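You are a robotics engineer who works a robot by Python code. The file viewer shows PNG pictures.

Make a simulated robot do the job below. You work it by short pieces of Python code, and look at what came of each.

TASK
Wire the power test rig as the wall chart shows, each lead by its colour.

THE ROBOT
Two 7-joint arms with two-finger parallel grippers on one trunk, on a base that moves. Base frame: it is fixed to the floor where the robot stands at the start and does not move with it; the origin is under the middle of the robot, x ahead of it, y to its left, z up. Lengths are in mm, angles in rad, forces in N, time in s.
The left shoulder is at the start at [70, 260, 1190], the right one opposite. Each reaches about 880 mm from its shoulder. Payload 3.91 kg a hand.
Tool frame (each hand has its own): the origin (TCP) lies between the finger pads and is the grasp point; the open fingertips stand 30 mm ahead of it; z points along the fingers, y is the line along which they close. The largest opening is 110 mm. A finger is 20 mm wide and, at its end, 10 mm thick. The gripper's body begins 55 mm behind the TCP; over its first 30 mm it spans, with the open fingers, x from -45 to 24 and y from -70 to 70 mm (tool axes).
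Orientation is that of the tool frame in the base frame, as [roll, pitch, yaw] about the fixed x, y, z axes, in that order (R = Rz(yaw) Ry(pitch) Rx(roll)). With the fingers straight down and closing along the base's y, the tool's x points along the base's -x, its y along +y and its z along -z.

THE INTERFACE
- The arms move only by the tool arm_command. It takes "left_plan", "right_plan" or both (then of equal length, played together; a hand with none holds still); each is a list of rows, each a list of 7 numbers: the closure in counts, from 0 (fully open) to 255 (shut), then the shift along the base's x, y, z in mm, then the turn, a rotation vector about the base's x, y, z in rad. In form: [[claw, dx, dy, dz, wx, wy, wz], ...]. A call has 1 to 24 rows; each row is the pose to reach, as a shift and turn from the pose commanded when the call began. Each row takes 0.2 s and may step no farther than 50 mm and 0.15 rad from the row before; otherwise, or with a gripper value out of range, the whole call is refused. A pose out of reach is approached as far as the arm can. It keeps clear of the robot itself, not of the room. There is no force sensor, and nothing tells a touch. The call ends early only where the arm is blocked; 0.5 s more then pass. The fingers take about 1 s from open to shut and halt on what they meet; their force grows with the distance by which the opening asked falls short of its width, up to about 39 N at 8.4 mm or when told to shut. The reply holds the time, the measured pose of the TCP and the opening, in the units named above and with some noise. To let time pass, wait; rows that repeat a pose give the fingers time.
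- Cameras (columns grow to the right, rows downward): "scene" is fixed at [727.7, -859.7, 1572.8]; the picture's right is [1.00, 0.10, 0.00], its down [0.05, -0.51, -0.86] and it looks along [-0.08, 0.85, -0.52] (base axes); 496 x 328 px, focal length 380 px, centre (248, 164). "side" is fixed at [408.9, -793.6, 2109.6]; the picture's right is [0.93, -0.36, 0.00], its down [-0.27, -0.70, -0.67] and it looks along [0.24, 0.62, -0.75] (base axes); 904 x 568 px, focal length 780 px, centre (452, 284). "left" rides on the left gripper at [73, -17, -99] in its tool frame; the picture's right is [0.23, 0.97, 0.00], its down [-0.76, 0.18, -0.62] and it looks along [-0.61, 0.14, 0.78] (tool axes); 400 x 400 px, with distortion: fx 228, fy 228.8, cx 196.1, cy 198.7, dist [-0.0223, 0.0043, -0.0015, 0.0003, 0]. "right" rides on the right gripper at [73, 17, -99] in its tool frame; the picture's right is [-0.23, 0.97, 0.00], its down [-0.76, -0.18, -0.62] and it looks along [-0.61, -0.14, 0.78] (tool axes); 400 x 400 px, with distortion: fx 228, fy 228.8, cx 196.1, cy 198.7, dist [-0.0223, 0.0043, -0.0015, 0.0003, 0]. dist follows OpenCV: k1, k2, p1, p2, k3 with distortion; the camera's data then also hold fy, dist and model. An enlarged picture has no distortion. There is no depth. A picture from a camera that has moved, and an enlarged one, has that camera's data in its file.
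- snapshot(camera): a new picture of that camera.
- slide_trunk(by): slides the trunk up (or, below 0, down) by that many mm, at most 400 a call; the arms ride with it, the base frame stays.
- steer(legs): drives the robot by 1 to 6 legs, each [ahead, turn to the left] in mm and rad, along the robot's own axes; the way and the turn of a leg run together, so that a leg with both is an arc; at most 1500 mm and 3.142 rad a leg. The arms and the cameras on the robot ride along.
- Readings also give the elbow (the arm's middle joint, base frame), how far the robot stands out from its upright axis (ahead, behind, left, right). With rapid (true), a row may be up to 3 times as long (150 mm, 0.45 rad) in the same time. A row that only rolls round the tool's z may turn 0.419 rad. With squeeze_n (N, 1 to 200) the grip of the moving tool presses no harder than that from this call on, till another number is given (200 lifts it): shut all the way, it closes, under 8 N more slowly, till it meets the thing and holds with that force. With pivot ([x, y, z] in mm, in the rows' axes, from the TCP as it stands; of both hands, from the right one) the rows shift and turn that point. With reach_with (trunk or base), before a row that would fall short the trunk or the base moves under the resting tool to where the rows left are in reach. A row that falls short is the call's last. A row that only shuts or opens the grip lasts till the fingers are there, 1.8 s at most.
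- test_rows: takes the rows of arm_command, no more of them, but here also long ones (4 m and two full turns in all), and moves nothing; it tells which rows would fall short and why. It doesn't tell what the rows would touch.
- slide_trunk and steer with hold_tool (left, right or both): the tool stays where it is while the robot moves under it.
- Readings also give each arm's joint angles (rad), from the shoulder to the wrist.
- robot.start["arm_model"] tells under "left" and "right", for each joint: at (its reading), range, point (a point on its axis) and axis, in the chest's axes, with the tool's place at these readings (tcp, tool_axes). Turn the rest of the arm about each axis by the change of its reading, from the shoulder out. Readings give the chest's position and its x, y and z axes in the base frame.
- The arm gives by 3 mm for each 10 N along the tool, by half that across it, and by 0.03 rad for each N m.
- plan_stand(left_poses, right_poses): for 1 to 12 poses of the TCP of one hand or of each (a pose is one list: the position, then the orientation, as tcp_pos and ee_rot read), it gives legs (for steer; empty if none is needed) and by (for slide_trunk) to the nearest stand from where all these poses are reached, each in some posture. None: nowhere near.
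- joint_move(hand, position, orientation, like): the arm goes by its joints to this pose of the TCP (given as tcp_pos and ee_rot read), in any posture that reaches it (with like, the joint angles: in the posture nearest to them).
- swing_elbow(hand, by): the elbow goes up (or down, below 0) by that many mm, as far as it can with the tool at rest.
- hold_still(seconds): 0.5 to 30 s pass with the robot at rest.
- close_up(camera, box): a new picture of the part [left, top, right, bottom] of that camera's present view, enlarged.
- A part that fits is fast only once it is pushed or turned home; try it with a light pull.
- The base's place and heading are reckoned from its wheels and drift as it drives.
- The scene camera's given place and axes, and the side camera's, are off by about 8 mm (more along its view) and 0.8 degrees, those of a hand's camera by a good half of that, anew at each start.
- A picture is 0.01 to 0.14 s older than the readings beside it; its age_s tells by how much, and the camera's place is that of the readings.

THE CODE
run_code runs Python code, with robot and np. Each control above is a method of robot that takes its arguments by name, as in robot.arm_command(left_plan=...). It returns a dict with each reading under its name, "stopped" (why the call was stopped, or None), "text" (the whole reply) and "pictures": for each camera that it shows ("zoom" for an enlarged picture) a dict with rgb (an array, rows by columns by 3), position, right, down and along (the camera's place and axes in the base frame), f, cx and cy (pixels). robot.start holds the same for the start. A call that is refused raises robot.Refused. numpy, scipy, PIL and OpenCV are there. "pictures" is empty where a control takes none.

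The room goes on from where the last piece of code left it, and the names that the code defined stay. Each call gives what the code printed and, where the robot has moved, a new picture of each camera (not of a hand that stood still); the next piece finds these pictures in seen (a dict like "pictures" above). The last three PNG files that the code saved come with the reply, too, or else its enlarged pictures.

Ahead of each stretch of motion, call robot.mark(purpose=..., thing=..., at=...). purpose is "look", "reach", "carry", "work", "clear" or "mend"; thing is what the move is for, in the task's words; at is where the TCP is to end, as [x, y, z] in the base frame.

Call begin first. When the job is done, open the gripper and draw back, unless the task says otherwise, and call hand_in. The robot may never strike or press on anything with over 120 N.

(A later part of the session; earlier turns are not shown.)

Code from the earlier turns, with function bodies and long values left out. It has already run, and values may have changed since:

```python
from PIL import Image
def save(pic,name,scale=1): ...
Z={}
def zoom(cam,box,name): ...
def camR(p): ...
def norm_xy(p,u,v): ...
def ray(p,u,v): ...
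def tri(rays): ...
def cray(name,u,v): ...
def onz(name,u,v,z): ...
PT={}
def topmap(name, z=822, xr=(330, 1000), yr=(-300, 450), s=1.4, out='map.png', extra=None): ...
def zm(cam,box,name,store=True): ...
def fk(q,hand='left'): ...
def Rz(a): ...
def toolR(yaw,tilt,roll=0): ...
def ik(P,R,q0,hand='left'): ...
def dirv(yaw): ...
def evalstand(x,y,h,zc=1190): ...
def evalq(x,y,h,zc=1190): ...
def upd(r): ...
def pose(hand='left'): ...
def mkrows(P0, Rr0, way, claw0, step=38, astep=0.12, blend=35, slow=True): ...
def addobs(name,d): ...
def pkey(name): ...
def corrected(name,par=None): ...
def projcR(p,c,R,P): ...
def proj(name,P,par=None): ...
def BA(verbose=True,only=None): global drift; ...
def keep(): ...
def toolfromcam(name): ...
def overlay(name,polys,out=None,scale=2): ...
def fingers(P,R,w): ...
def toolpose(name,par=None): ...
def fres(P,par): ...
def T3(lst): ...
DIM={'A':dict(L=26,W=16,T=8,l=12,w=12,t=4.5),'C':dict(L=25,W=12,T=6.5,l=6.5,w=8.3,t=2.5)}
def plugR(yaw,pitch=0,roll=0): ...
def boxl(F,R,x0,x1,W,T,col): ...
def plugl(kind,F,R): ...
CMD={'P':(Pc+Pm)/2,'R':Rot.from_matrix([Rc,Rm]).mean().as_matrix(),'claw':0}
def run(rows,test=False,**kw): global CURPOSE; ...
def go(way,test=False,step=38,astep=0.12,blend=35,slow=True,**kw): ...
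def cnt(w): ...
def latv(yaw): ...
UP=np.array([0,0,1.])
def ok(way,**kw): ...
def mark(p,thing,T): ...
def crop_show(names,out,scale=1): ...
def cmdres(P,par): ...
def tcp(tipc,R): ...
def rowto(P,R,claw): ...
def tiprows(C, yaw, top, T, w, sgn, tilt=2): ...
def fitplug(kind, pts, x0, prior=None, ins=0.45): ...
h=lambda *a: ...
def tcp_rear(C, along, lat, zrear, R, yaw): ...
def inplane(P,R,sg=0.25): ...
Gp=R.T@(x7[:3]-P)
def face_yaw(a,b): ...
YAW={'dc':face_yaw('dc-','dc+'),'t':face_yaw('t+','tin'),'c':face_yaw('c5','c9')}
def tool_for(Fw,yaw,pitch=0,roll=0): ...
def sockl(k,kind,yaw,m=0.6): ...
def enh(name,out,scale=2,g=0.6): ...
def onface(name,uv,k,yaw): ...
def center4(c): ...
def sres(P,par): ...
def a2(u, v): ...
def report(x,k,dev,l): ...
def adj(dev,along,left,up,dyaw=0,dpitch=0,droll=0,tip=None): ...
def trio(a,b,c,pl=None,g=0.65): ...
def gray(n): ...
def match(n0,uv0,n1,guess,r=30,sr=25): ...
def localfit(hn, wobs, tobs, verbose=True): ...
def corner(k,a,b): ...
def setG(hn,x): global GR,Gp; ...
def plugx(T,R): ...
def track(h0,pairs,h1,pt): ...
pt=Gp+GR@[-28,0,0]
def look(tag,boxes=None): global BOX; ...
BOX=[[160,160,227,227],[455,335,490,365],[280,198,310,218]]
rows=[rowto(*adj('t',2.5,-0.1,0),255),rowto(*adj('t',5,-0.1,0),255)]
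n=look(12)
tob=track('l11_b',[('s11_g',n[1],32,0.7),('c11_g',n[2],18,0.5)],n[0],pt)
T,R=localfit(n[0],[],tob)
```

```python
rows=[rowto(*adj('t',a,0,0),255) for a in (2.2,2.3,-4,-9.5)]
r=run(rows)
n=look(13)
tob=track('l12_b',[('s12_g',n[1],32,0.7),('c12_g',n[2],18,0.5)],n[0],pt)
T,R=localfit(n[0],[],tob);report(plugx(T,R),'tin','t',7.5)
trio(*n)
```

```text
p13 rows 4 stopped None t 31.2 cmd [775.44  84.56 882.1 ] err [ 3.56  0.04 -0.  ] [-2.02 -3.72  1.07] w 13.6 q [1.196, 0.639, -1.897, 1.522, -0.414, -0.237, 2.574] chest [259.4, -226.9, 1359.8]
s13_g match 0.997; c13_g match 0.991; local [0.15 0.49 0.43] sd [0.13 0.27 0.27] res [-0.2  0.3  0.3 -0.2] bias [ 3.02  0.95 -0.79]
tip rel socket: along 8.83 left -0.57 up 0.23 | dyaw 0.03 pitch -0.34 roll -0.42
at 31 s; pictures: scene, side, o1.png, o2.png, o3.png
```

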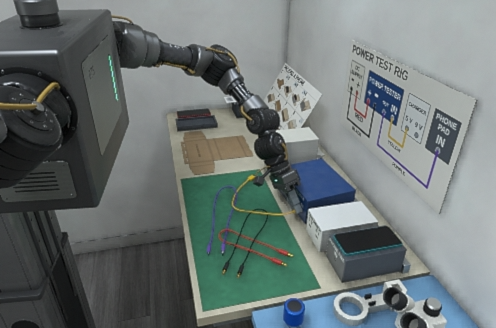

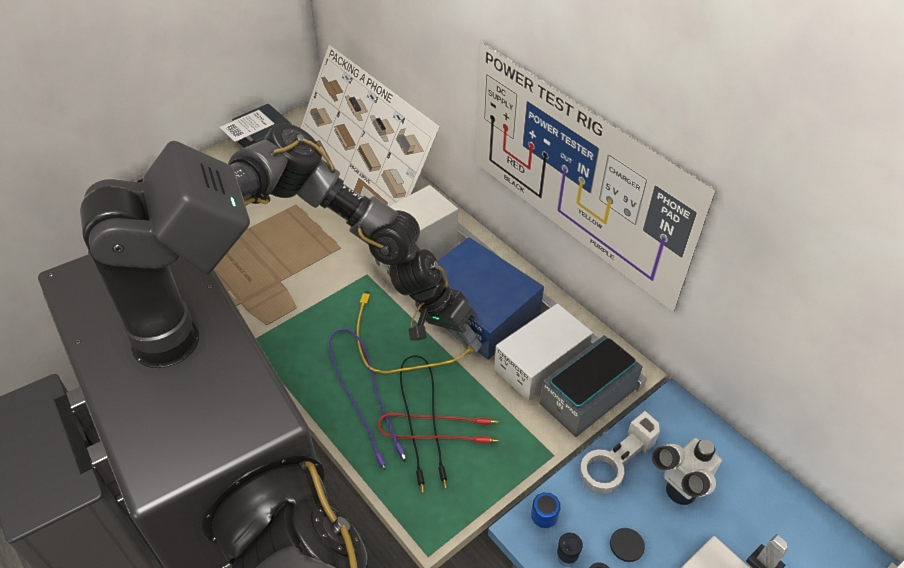

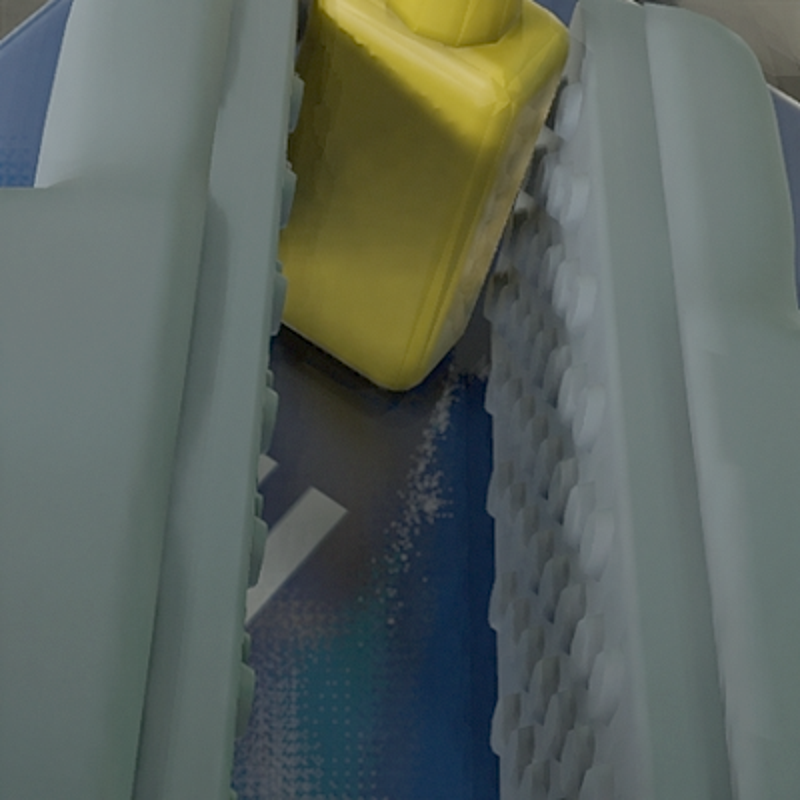

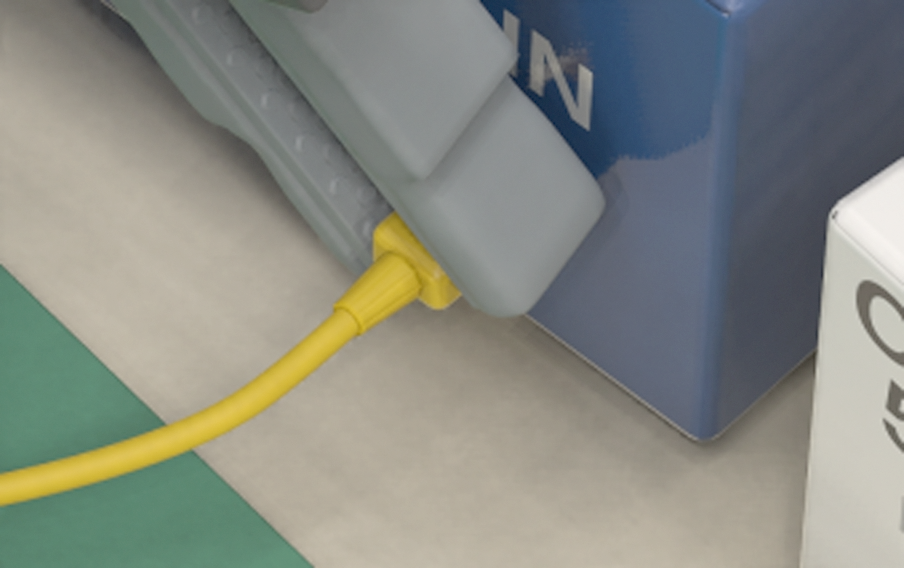

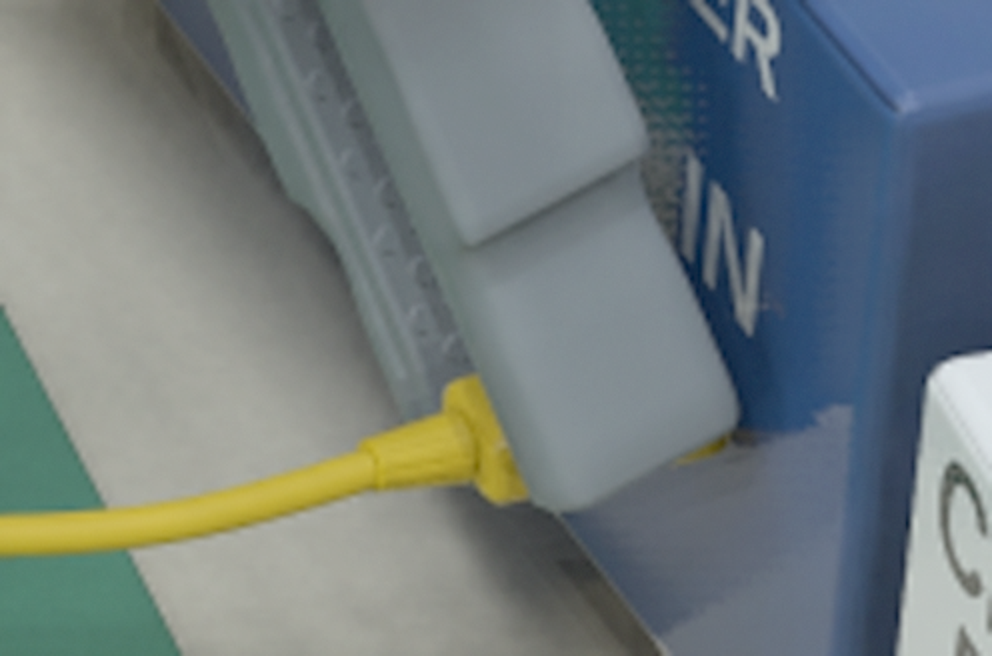

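```python
zm('side',[340,280,395,320],'s13_A',False);zm('scene',[228,165,273,195],'c13_A',False);zm('side',[300,270,540,500],'s13_w',False)
overlay('s13_A',[],'o1',1);overlay('c13_A',[],'o2');overlay('s13_w',[],'o3',1)
```

```text
at 31 s; pictures: o1.png, o2.png, o3.png
```

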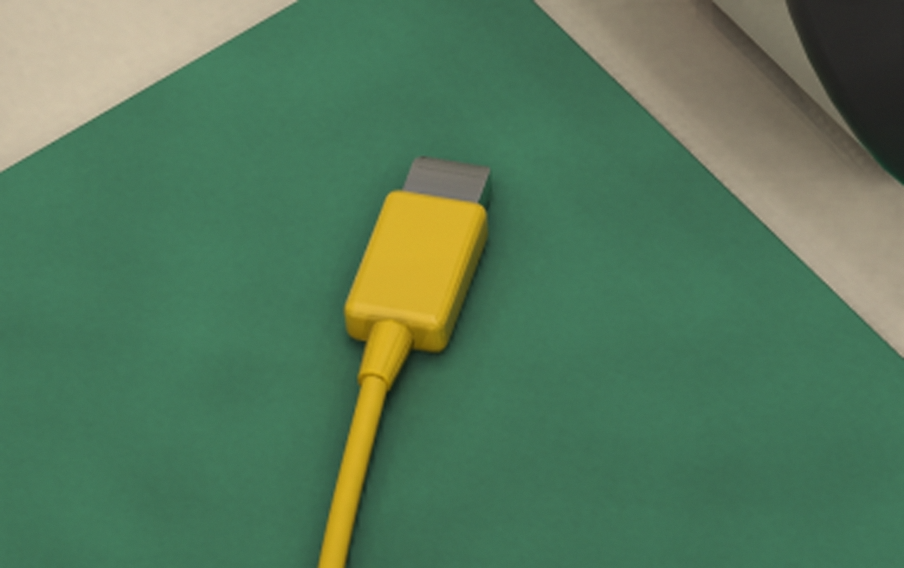

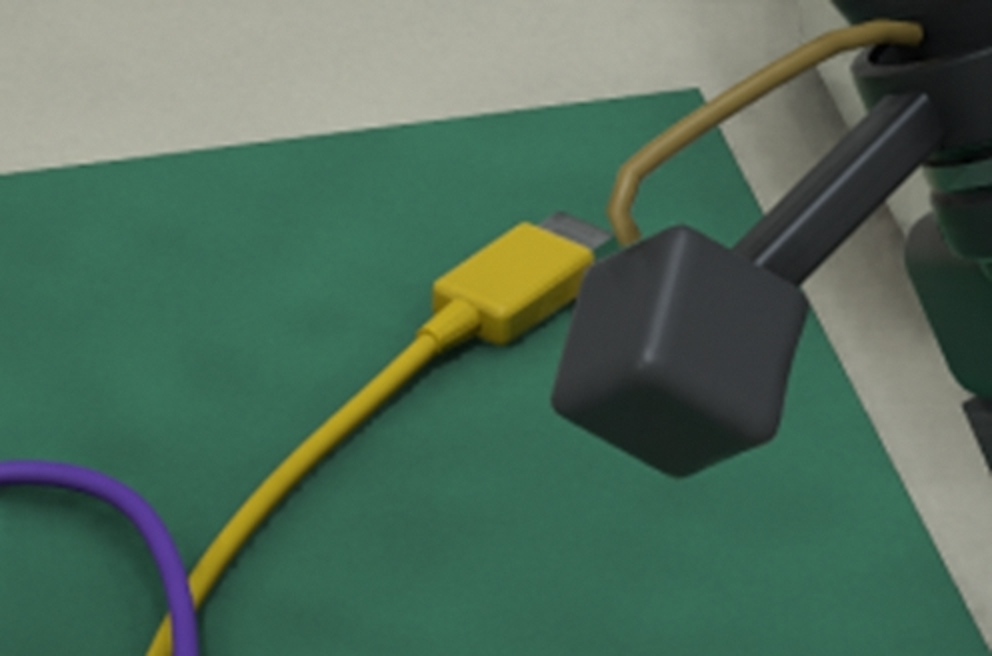

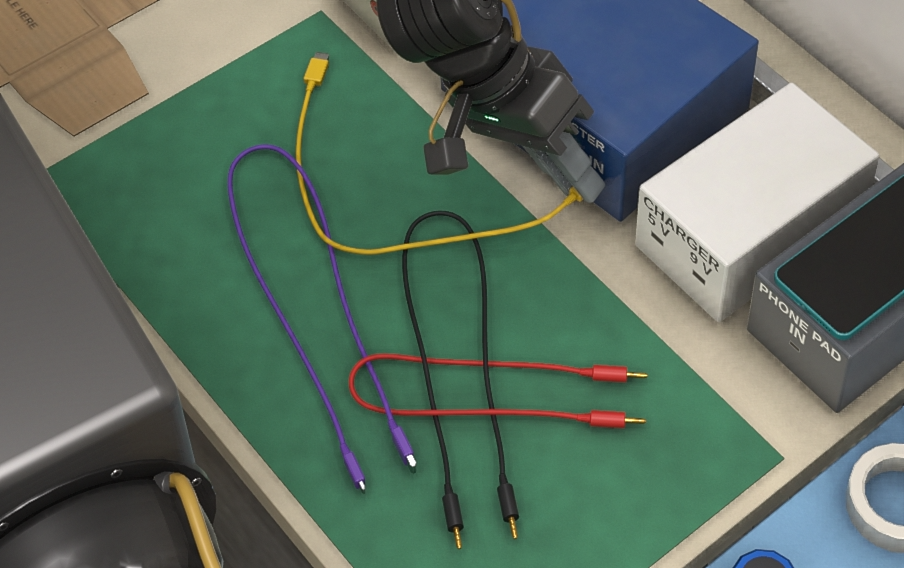

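```python
xa=fitplug('A',[('s13_A',(-1,1,1),(347,305),2),('s13_A',(-1,-1,1),(444,322),2),('s13_A',(0,1,1),(387,191),2),('s13_A',(0,-1,1),(487,206),2),('s13_A',(-1,1,-1),(347,337),2),('s13_A',(-1,-1,-1),(444,353),2),
 ('c13_A',(-1,1,1),h(434,288),1),('c13_A',(-1,-1,1),h(501,316),1),('c13_A',(0,1,1),h(526,222),1),('c13_A',(0,-1,1),h(593,251),1),('c13_A',(-1,-1,-1),h(501,347),1)],[630,320,825,55,0,0])
pl=plugl('A',xa[:3],plugR(*xa[3:]));overlay('s13_A',pl,'o1',1)
BIAS=np.array([0,-0.6,0.3])
for yw,tl in[(55,15),(48,15),(48,22)]:
    Rg=toolR(yw,tl);hov=tcp_rear(xa[:3],-13.5,0,838,Rg,xa[3])
    P1=CMD['P']+2.5*dirv(26);R1=CMD['R']
    way=[(P1-45*R1[:,2]-5*dirv(26),R1,cnt(30)),(hov+UP*50,Rg,cnt(32)),(hov,Rg,cnt(32)),(hov-UP*16,Rg,cnt(32))]
    print(yw,tl,ok(way))
```

```text
A [634.37 310.95 823.21  58.37  -2.03   0.37] sd [0.18 0.42 0.42 0.52 0.67 1.02] res [-1.4  1.5 -1.6  0.8  1.2 -0.9 -0.9 -0.8  0.1  1.3 -0.2  1.1 -0.5 -3.   2.3 -1.5 -1.   0.2  1.5  0.8  1.6  1.3]
55 15 True
48 15 True
48 22 True
at 31 s; pictures: scene, side, o1.png
```

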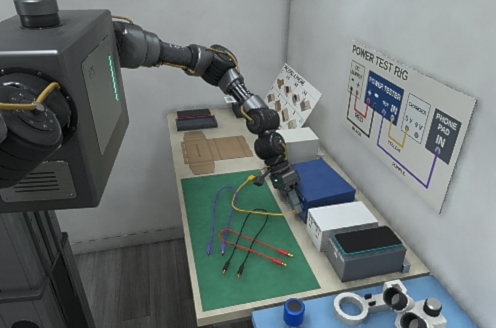

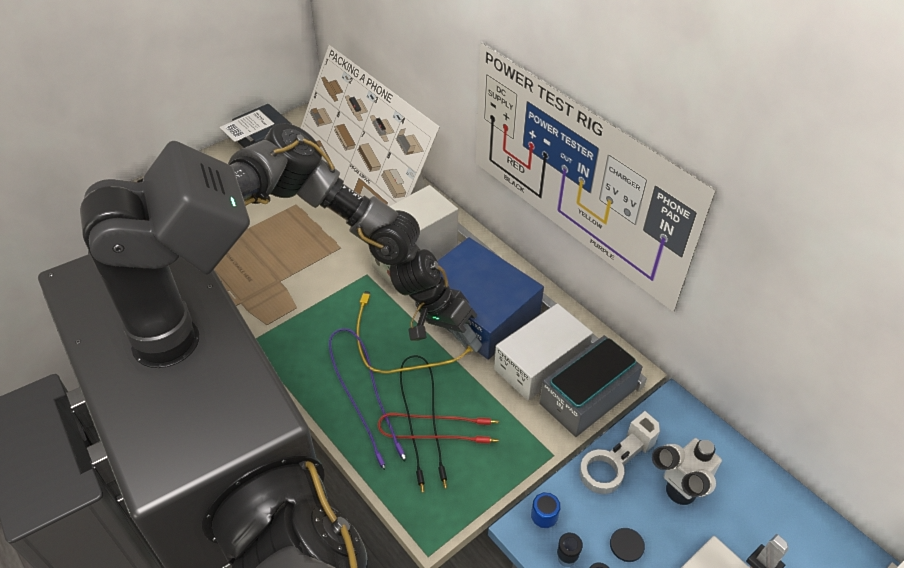

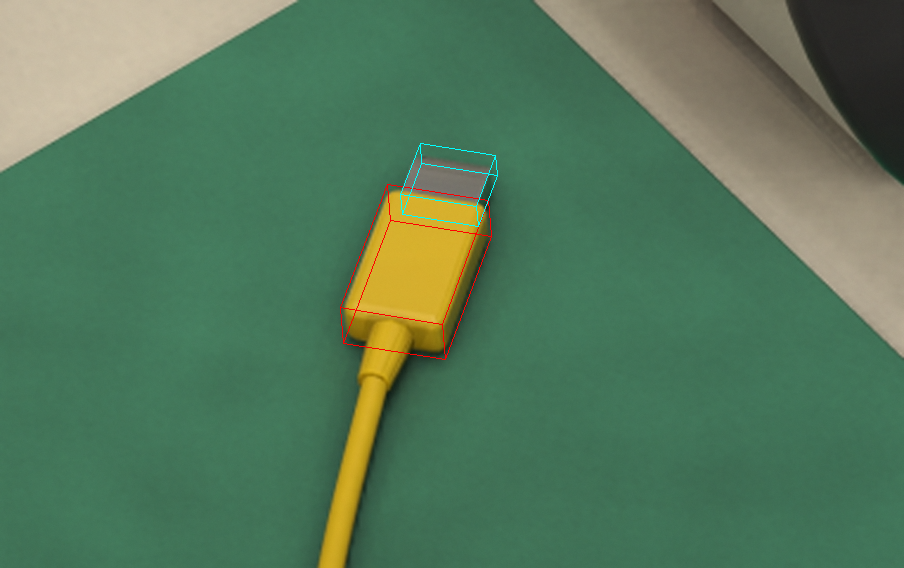

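```python
DIM['A'].update(L=25,l=9.5);DIM['C'].update(l=7.1)
P1=CMD['P']+2.5*dirv(26);R1=CMD['R']
mark('clear','yellow lead small plug',P1-45*R1[:,2])
rows=[rowto(P1,R1,cnt(24)),rowto(P1,R1,cnt(30))]
Rg=toolR(56,15);hov=tcp_rear(xa[:3],-13.5,0,838,Rg,xa[3])
r=run(rows)
mark('reach','yellow lead big plug',hov)
r=go([(P1-45*R1[:,2]-6*dirv(26),R1,cnt(30)),(hov+UP*50,Rg,cnt(32)),(hov,Rg,cnt(32))])
zm('left',[150,105,250,205],'l15_a',False);zm('side',[440,290,510,365],'s15_t',False);zm('scene',[265,185,315,220],'c15_t',False)
P,R=toolpose('l15_a')
overlay('l15_a',plugl('A',xa[:3],plugR(*xa[3:]))+fingers(P,R,32),'o1');overlay('s15_t',[],'o2',1);overlay('c15_t',[],'o3')
```

```text
p14 rows 2 stopped None t 32.1 cmd [777.69  85.66 882.1 ] err [ 0.31 -0.16  0.2 ] [-2.02 -3.72  3.07] w 30.0 q [1.194, 0.641, -1.895, 1.524, -0.412, -0.239, 2.574] chest [258.1, -226.6, 1360.1]
p15 rows 10 stopped None t 34.4 cmd [622.95 293.61 869.27] err [-0.65  0.69  0.53] [-0.15 -0.59 -3.95] w 32.2 q [0.888, 0.946, -1.363, 1.651, -1.154, -0.661, 2.883] chest [258.2, -226.7, 1359.4]
at 34 s; pictures: scene, left, side, o1.png, o2.png, o3.png
```

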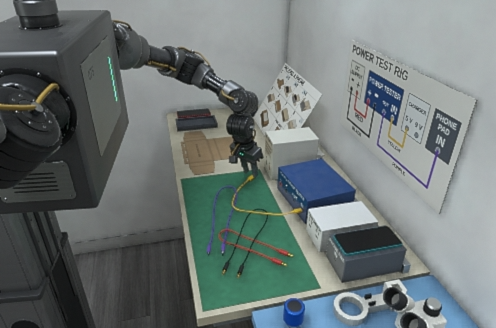

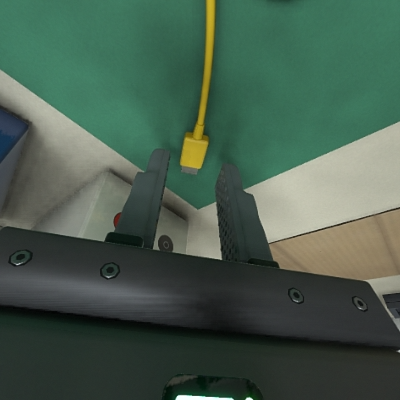

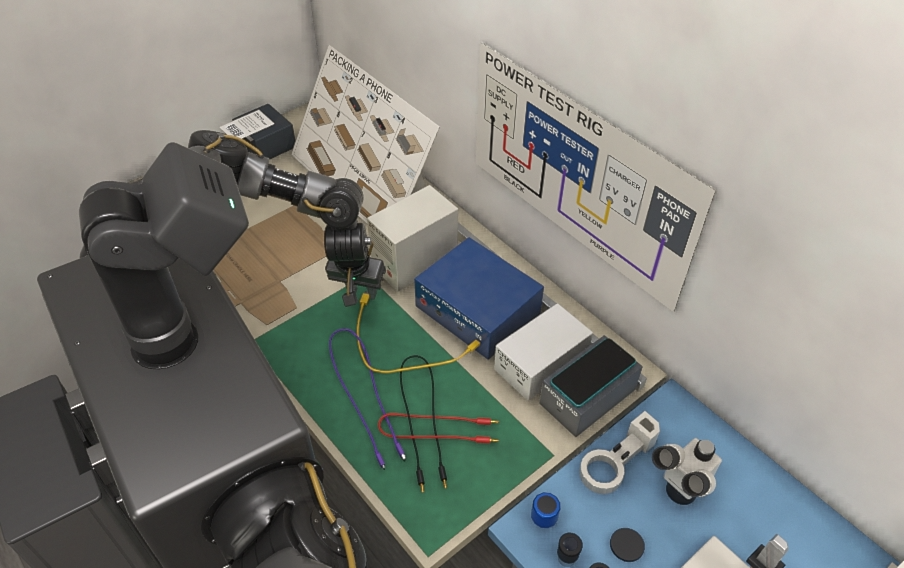

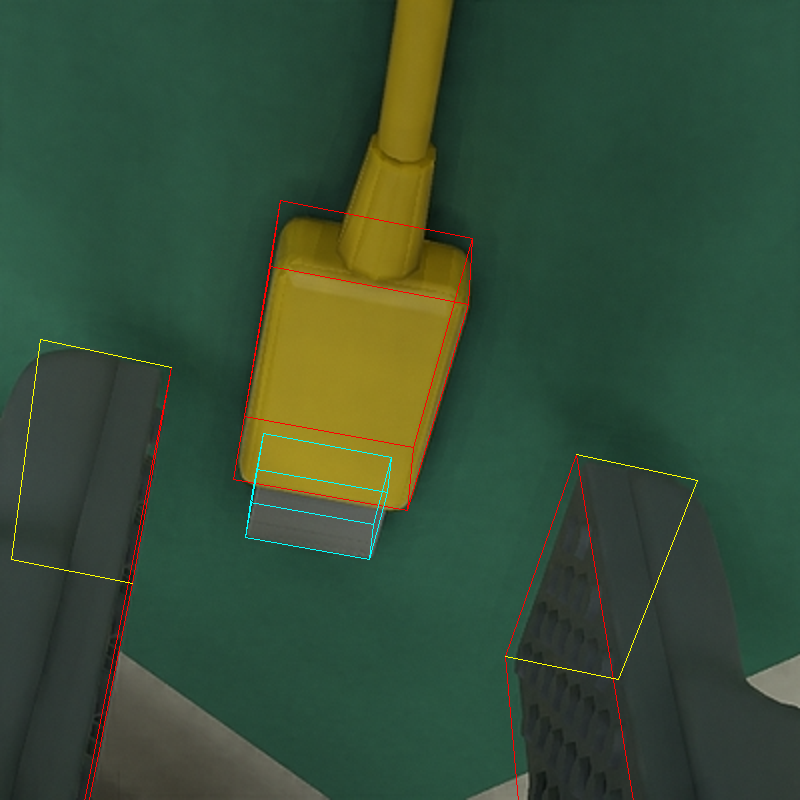

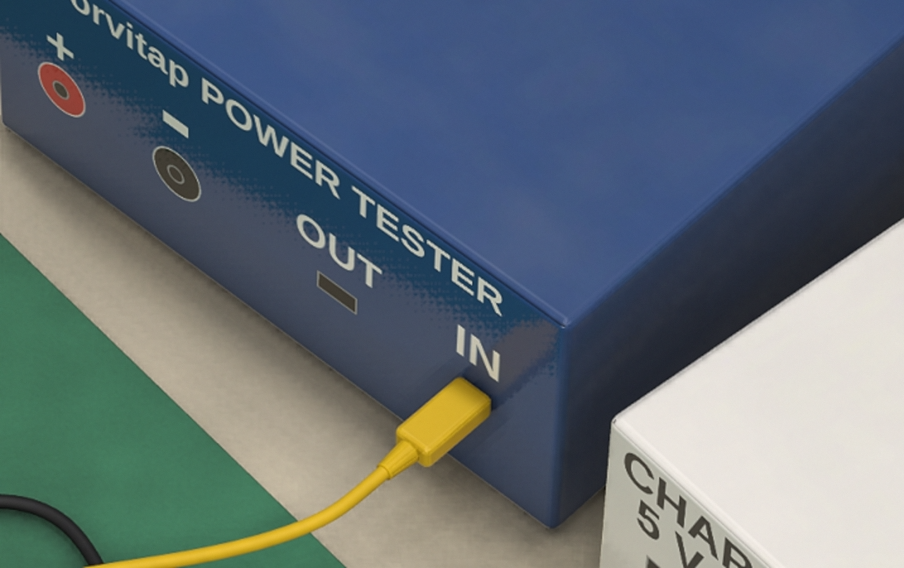

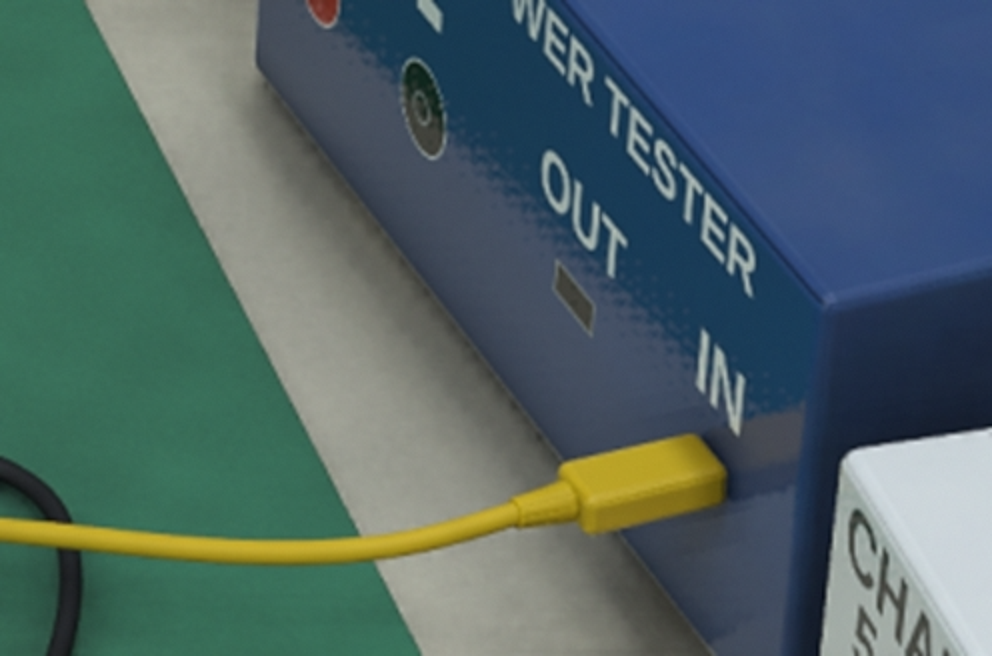

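```python
Rg=toolR(57.5,15);Tg=tcp_rear(xa[:3],-13.0,0,820.8,Rg,xa[3])
mid=(CMD['P']+Tg)/2;mid[:2]=Tg[:2]
mark('reach','yellow lead big plug',Tg)
r=run([rowto(mid,Rg,cnt(29)),rowto(Tg,Rg,cnt(25)),rowto(Tg,Rg,255)])
zm('left',[160,135,230,205],'l16_a',False);zm('side',[340,280,395,320],'s16_A',False);zm('scene',[228,165,273,195],'c16_A',False)
P,R=toolpose('l16_a')
trio('l16_a','s16_A','c16_A',plugl('A',xa[:3],plugR(*xa[3:])))
```

```text
p16 rows 3 stopped None t 35.8 cmd [623.38 293.93 852.07] err [-0.08 -0.13  1.23] [ 1.64 -1.52 -3.08] w 14.7 q [0.862, 0.922, -1.367, 1.602, -1.112, -0.674, 2.869] chest [257.9, -226.8, 1359.4]
at 36 s; pictures: scene, left, side, o1.png, o2.png, o3.png
```

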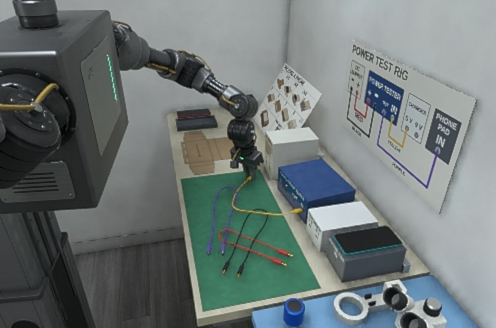

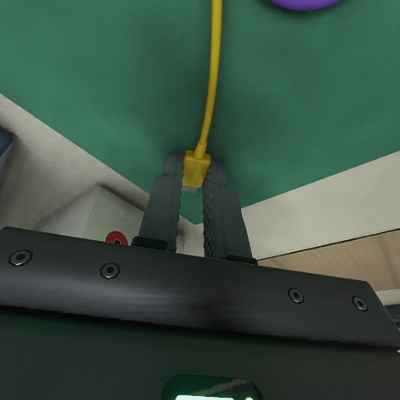

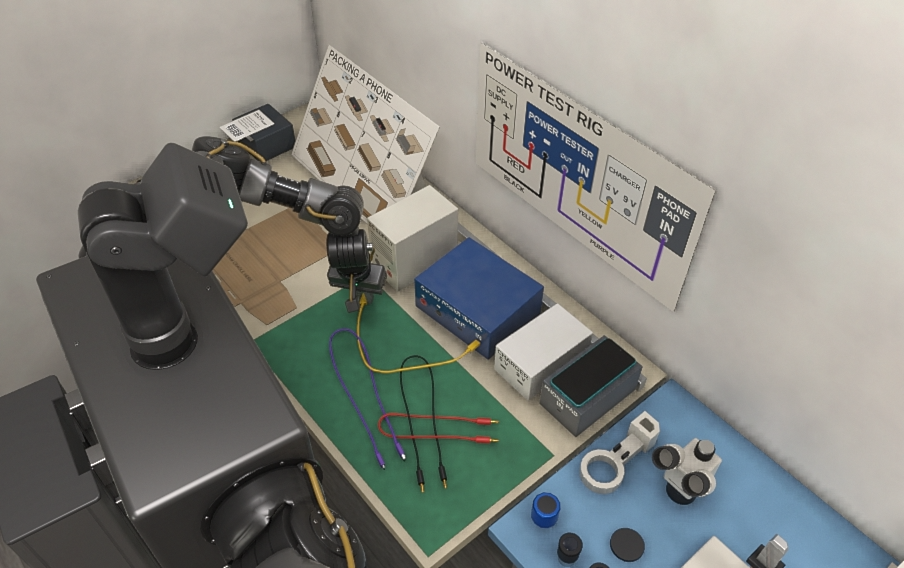

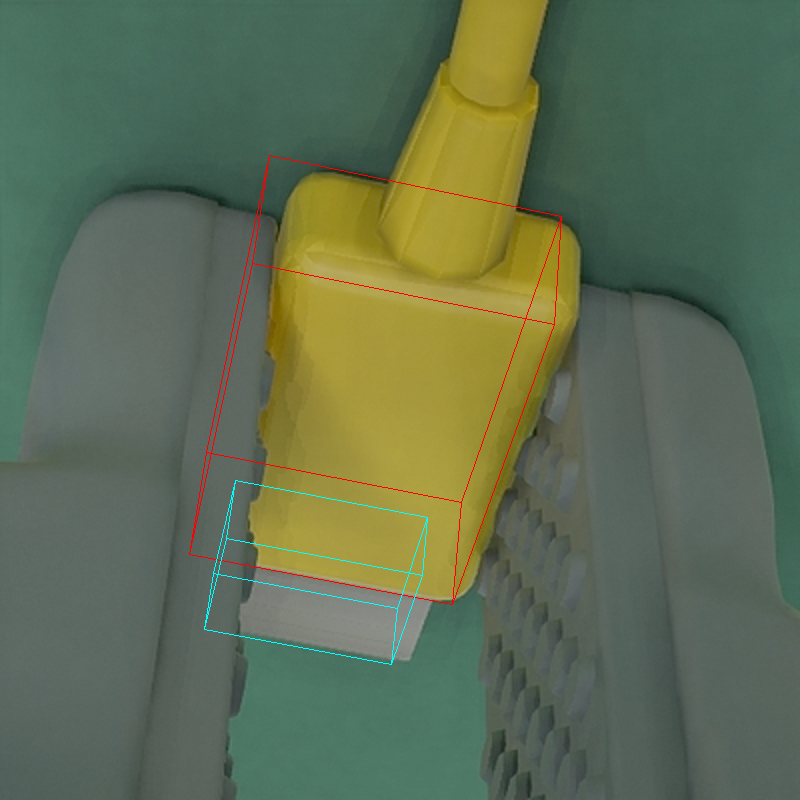

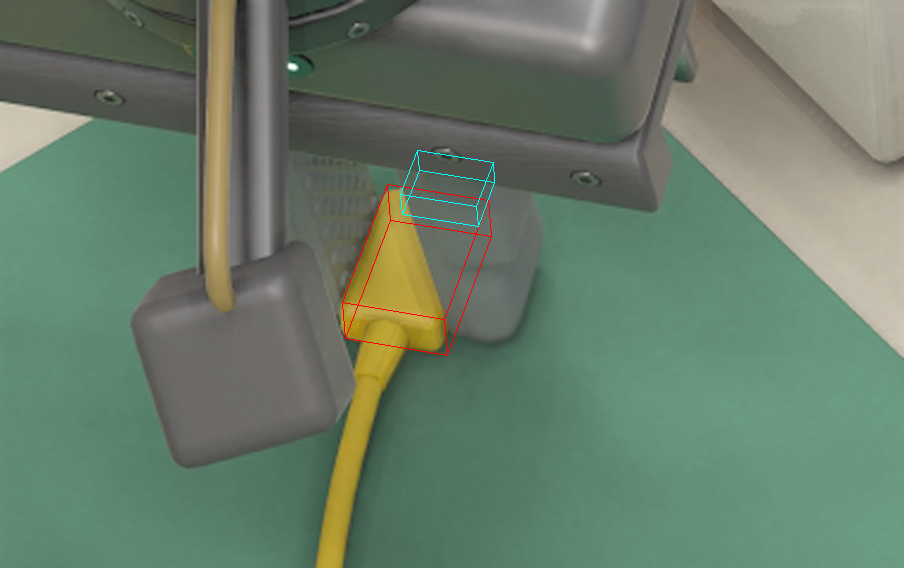

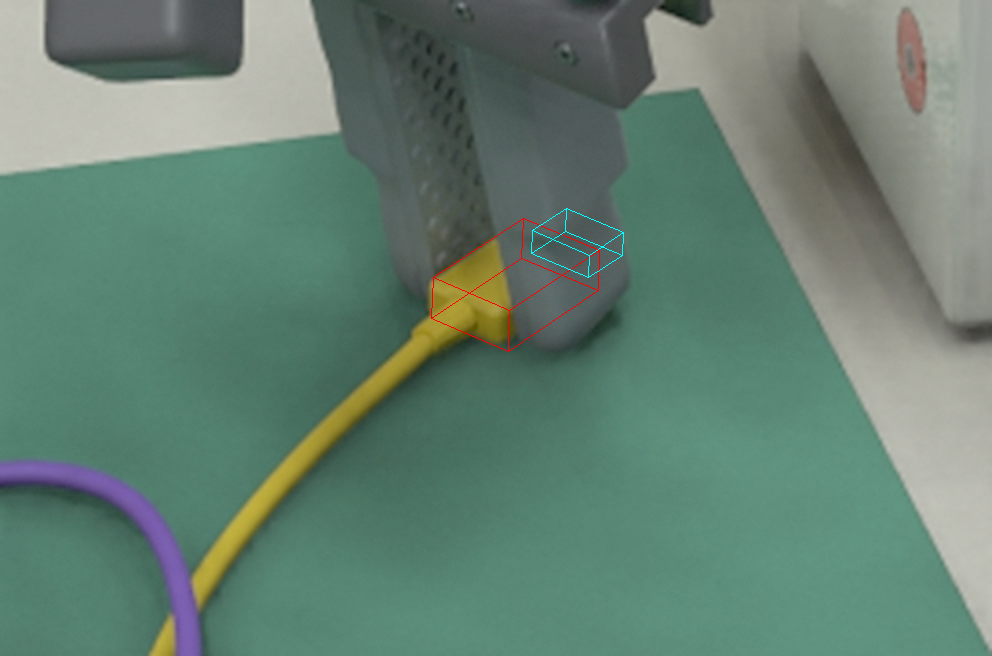

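```python
P,R=toolpose('l16_a')
ip=inplane(P,R)
x16=fitplug('A',[('l16_a',(-1,-1,1),h(282,266),4),('l16_a',(-1,1,1),h(574,322),3),('l16_a',(0,1,1),h(470,603),2),('l16_a',(-1,1,-1),h(578,229),3),('l16_a',(-1,-1,-1),h(298,172),3),('l16_a',[-35.,0,0],h(491,84),4)],xa,
   lambda x:ip(x)+[(x[4]+1.5)/1.0,x[5]/1.0,(x[2]-(P[2]-CMD['P'][2]-BIAS[2])-823.4)/0.7])
setG('l16_a',x16);print(Gp)
Tt,Rt=tool_for(PT['c5']-(9.5+12)*dirv(YAW['c']),YAW['c'])
mid=np.array([690,90,935.])
way=[(CMD['P']+UP*55,CMD['R'],255),(mid,toolR(32,14),255),(Tt-28*dirv(YAW['c'])+UP*22,Rt,255),(Tt,Rt,255)]
Ts,_=tool_for(PT['c5']+10*dirv(YAW['c']),YAW['c'])
print(Tt)
if ok(way+[(Ts,Rt,255)]):
    mark('carry','yellow lead big plug',Tt)
    r=go(way,step=30)
    n=look(17,[[158,148,232,222],[475,350,520,385],[293,218,329,242]])
    P,R=toolpose(n[0]);trio(*n)
```

```text
A [632.65 309.82 825.23  57.76  -1.09  -0.19] sd [0.32 0.56 0.54 0.47 0.73 0.83] res [ 0.6 -0.2  0.   0.2 -0.7 -0.3  0.  -0.4  0.3 -0.6 -1.   1.2  0.7  0.1  0.4 -0.2  0.8]
[-11.11   0.17  32.49]
[787.82  -3.08 886.06]
left hand would fall short: row 3, 4, 5, 6, 7, 8, 9 (row 3: joint 5, 7 at its end (1 is at the shoulder); short by 10.0 mm and 0.017 rad; another posture of the arm reaches the last pose; with reach_with the robot looks for a place from which the rows are in reach)
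at 36 s; pictures: scene, side
```

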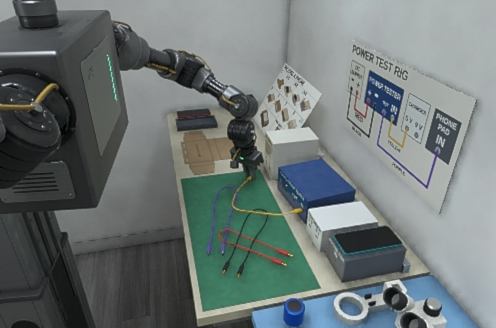

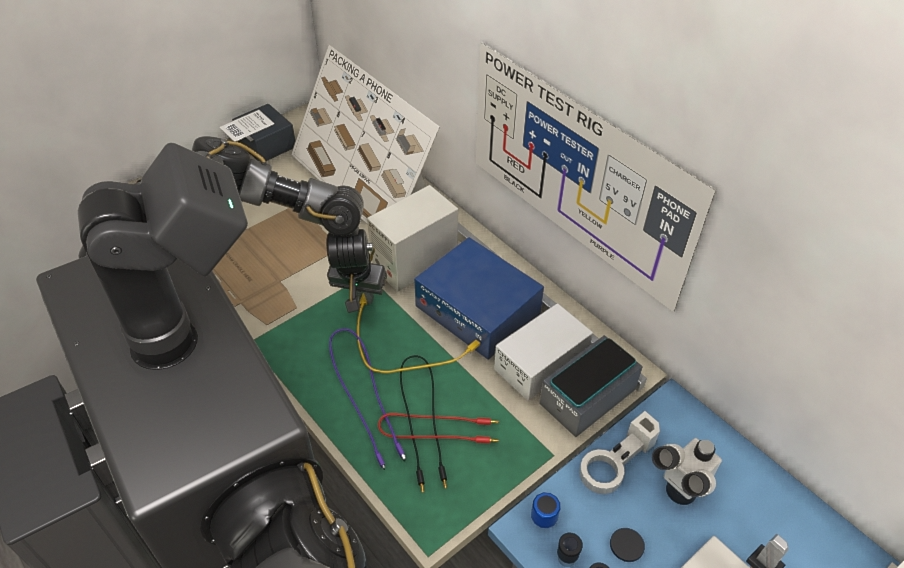

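```python
way=[(CMD['P']+UP*45+[0,-8,0],toolR(40,14),255),(np.array([655,190,925.]),toolR(20,14),255),(np.array([715,55,925.]),toolR(15,14),255),(Tt-26*dirv(YAW['c'])+UP*12,Rt,255),(Tt,Rt,255)]
if ok(way+[(Ts,Rt,255)]):
    mark('carry','yellow lead big plug',Tt)
    r=go(way,step=30)
    n=look(17,[[158,148,232,222],[475,350,520,385],[293,218,329,242]])
    P,R=toolpose(n[0]);trio(*n)
```

```text
p17 rows 16 stopped None t 39.5 cmd [787.82  -3.08 886.06] err [ 0.28 -0.02  0.44] [-1.84 -2.01 -4.97] w 14.7 q [1.162, 0.216, -1.644, 1.314, -1.178, -0.606, 2.691] chest [259.0, -228.1, 1360.2]
at 40 s; pictures: scene, left, side, o1.png, o2.png, o3.png
```

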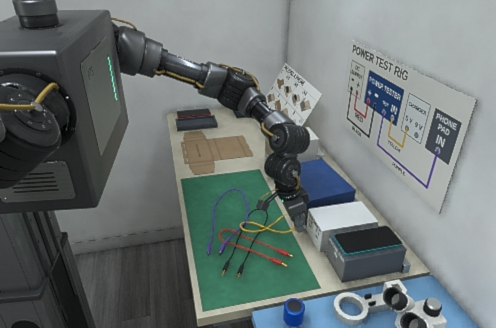

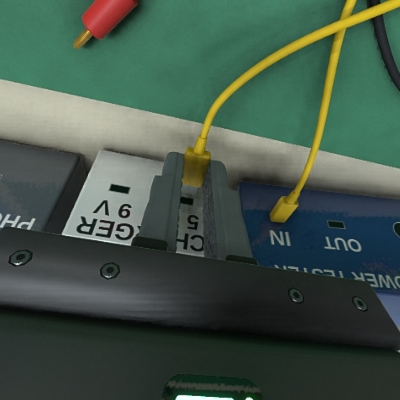

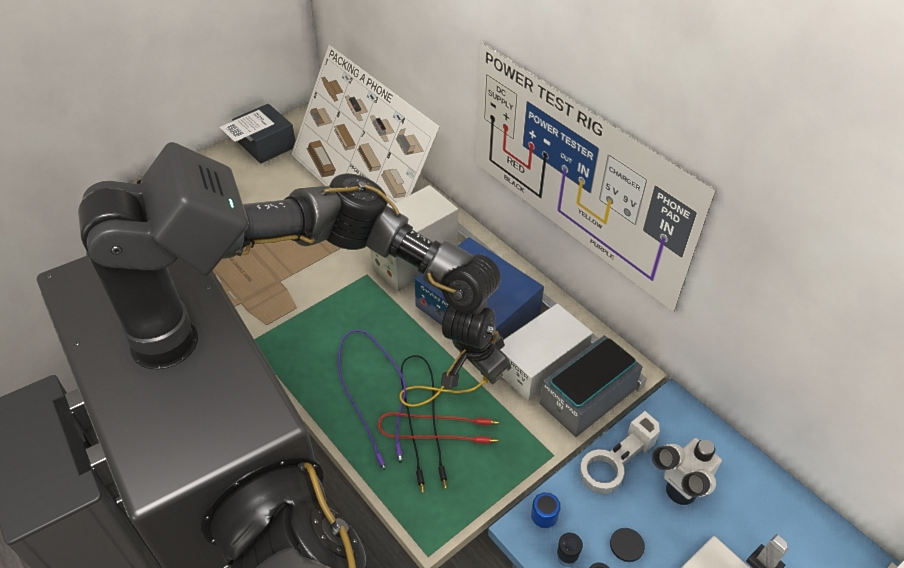

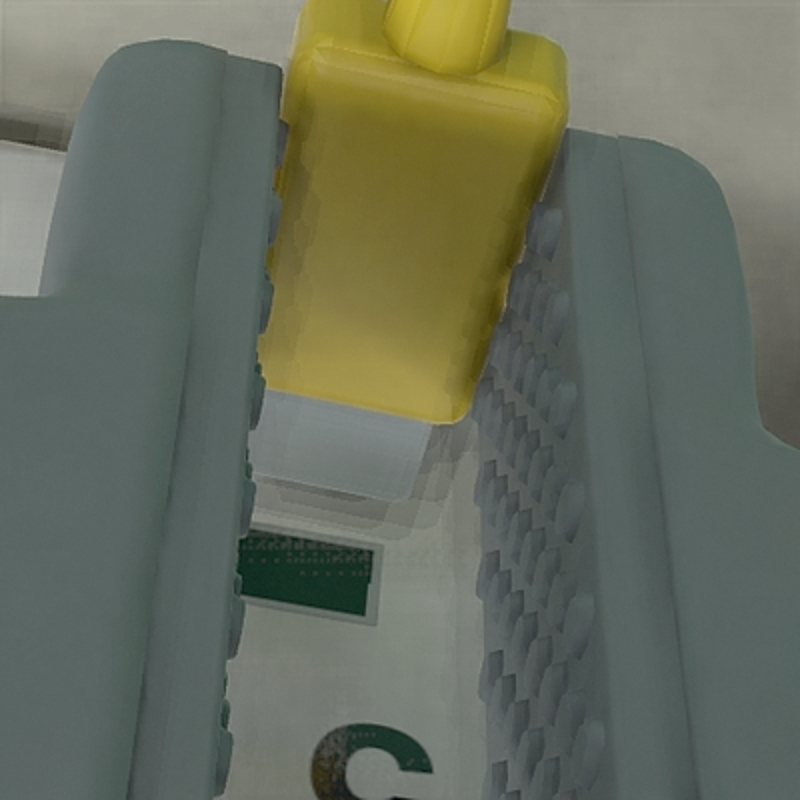

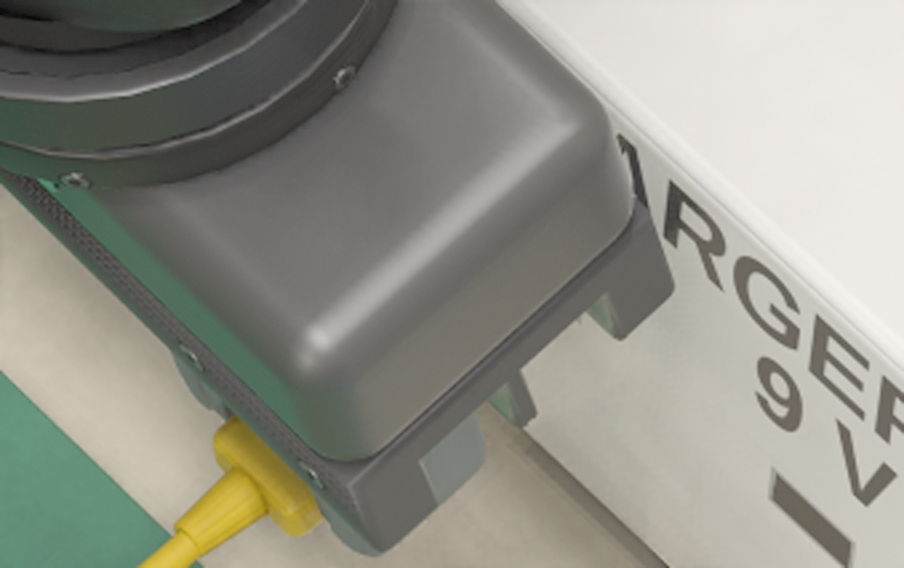

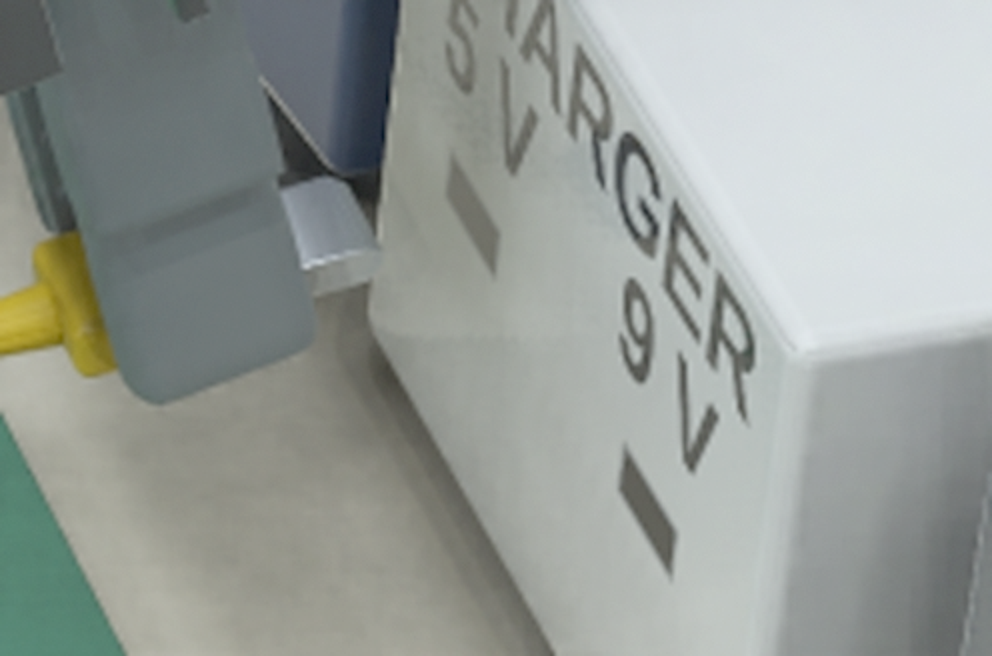

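```python
zm('left',[90,160,157,227],'l17_c',False);zm('left',[300,190,400,290],'l17_d',False)
enh('l17_c','o1',2,1);enh('l17_d','o2',2,0.7)
print(proj('l17_c',PT['c9'])*2)
```

```text
[329.42 340.04]
at 40 s; pictures: o1.png, o2.png
```

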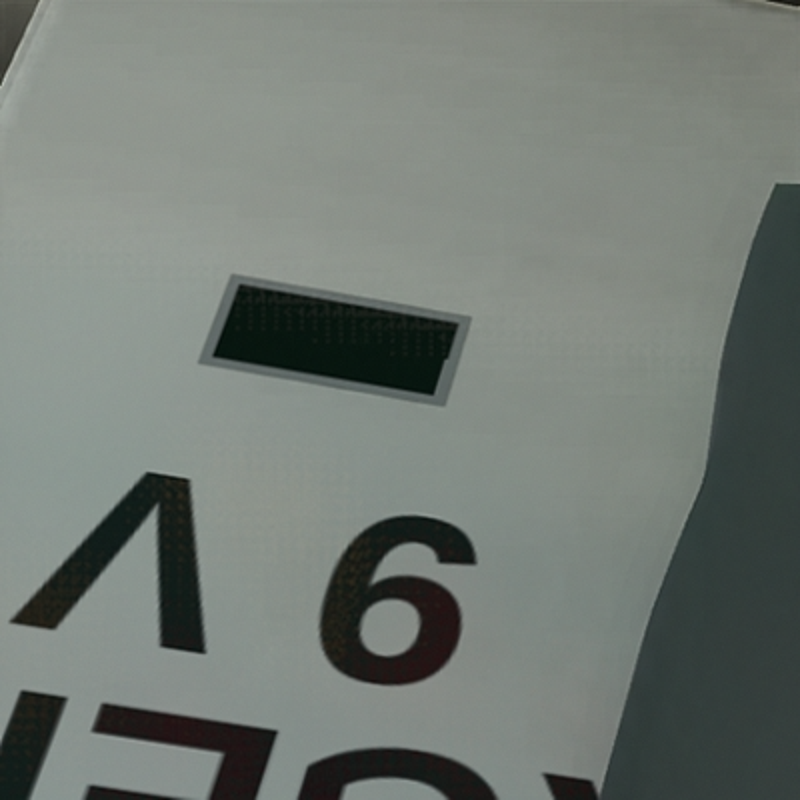

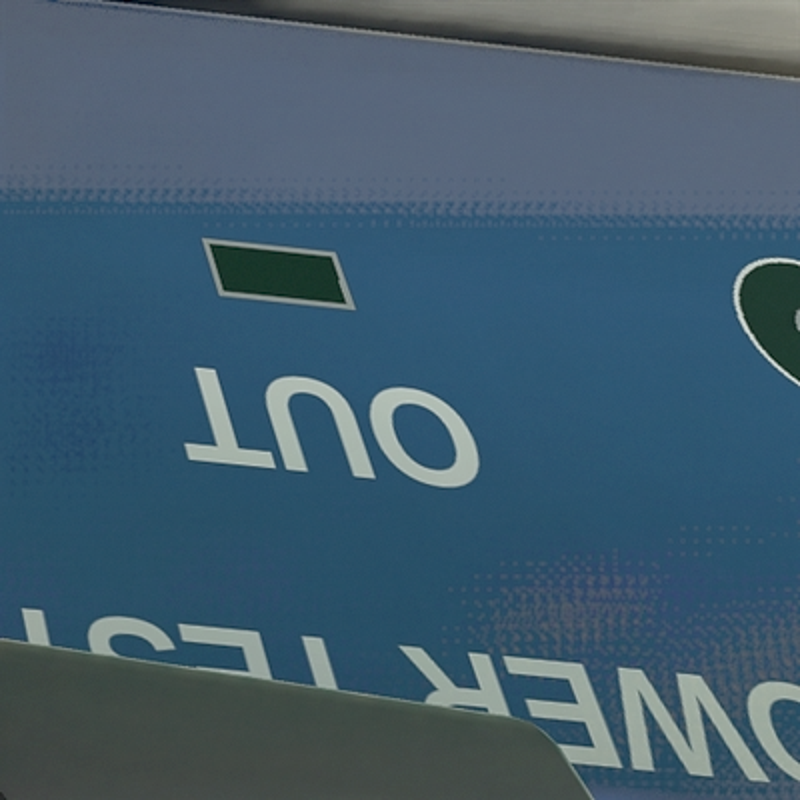

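```python
zm('left',[104,174,134,204],'l17_e',False);zm('left',[176,180,204,208],'l17_f',False);zm('left',[320,210,350,240],'l17_g',False)
def stretch(n,g=0.5):
    a=np.array(Z[n]['rgb'])/255.;a=(a-a.min())/(np.percentile(a,99.5)-a.min());return Image.fromarray((np.clip(a,0,1)**g*255).astype(np.uint8)).resize((800,800),Image.BICUBIC)
stretch('l17_e').save('o1.png');stretch('l17_f',1.3).save('o2.png');stretch('l17_g').save('o3.png')
```

```text
at 40 s; pictures: o1.png, o2.png, o3.png
```

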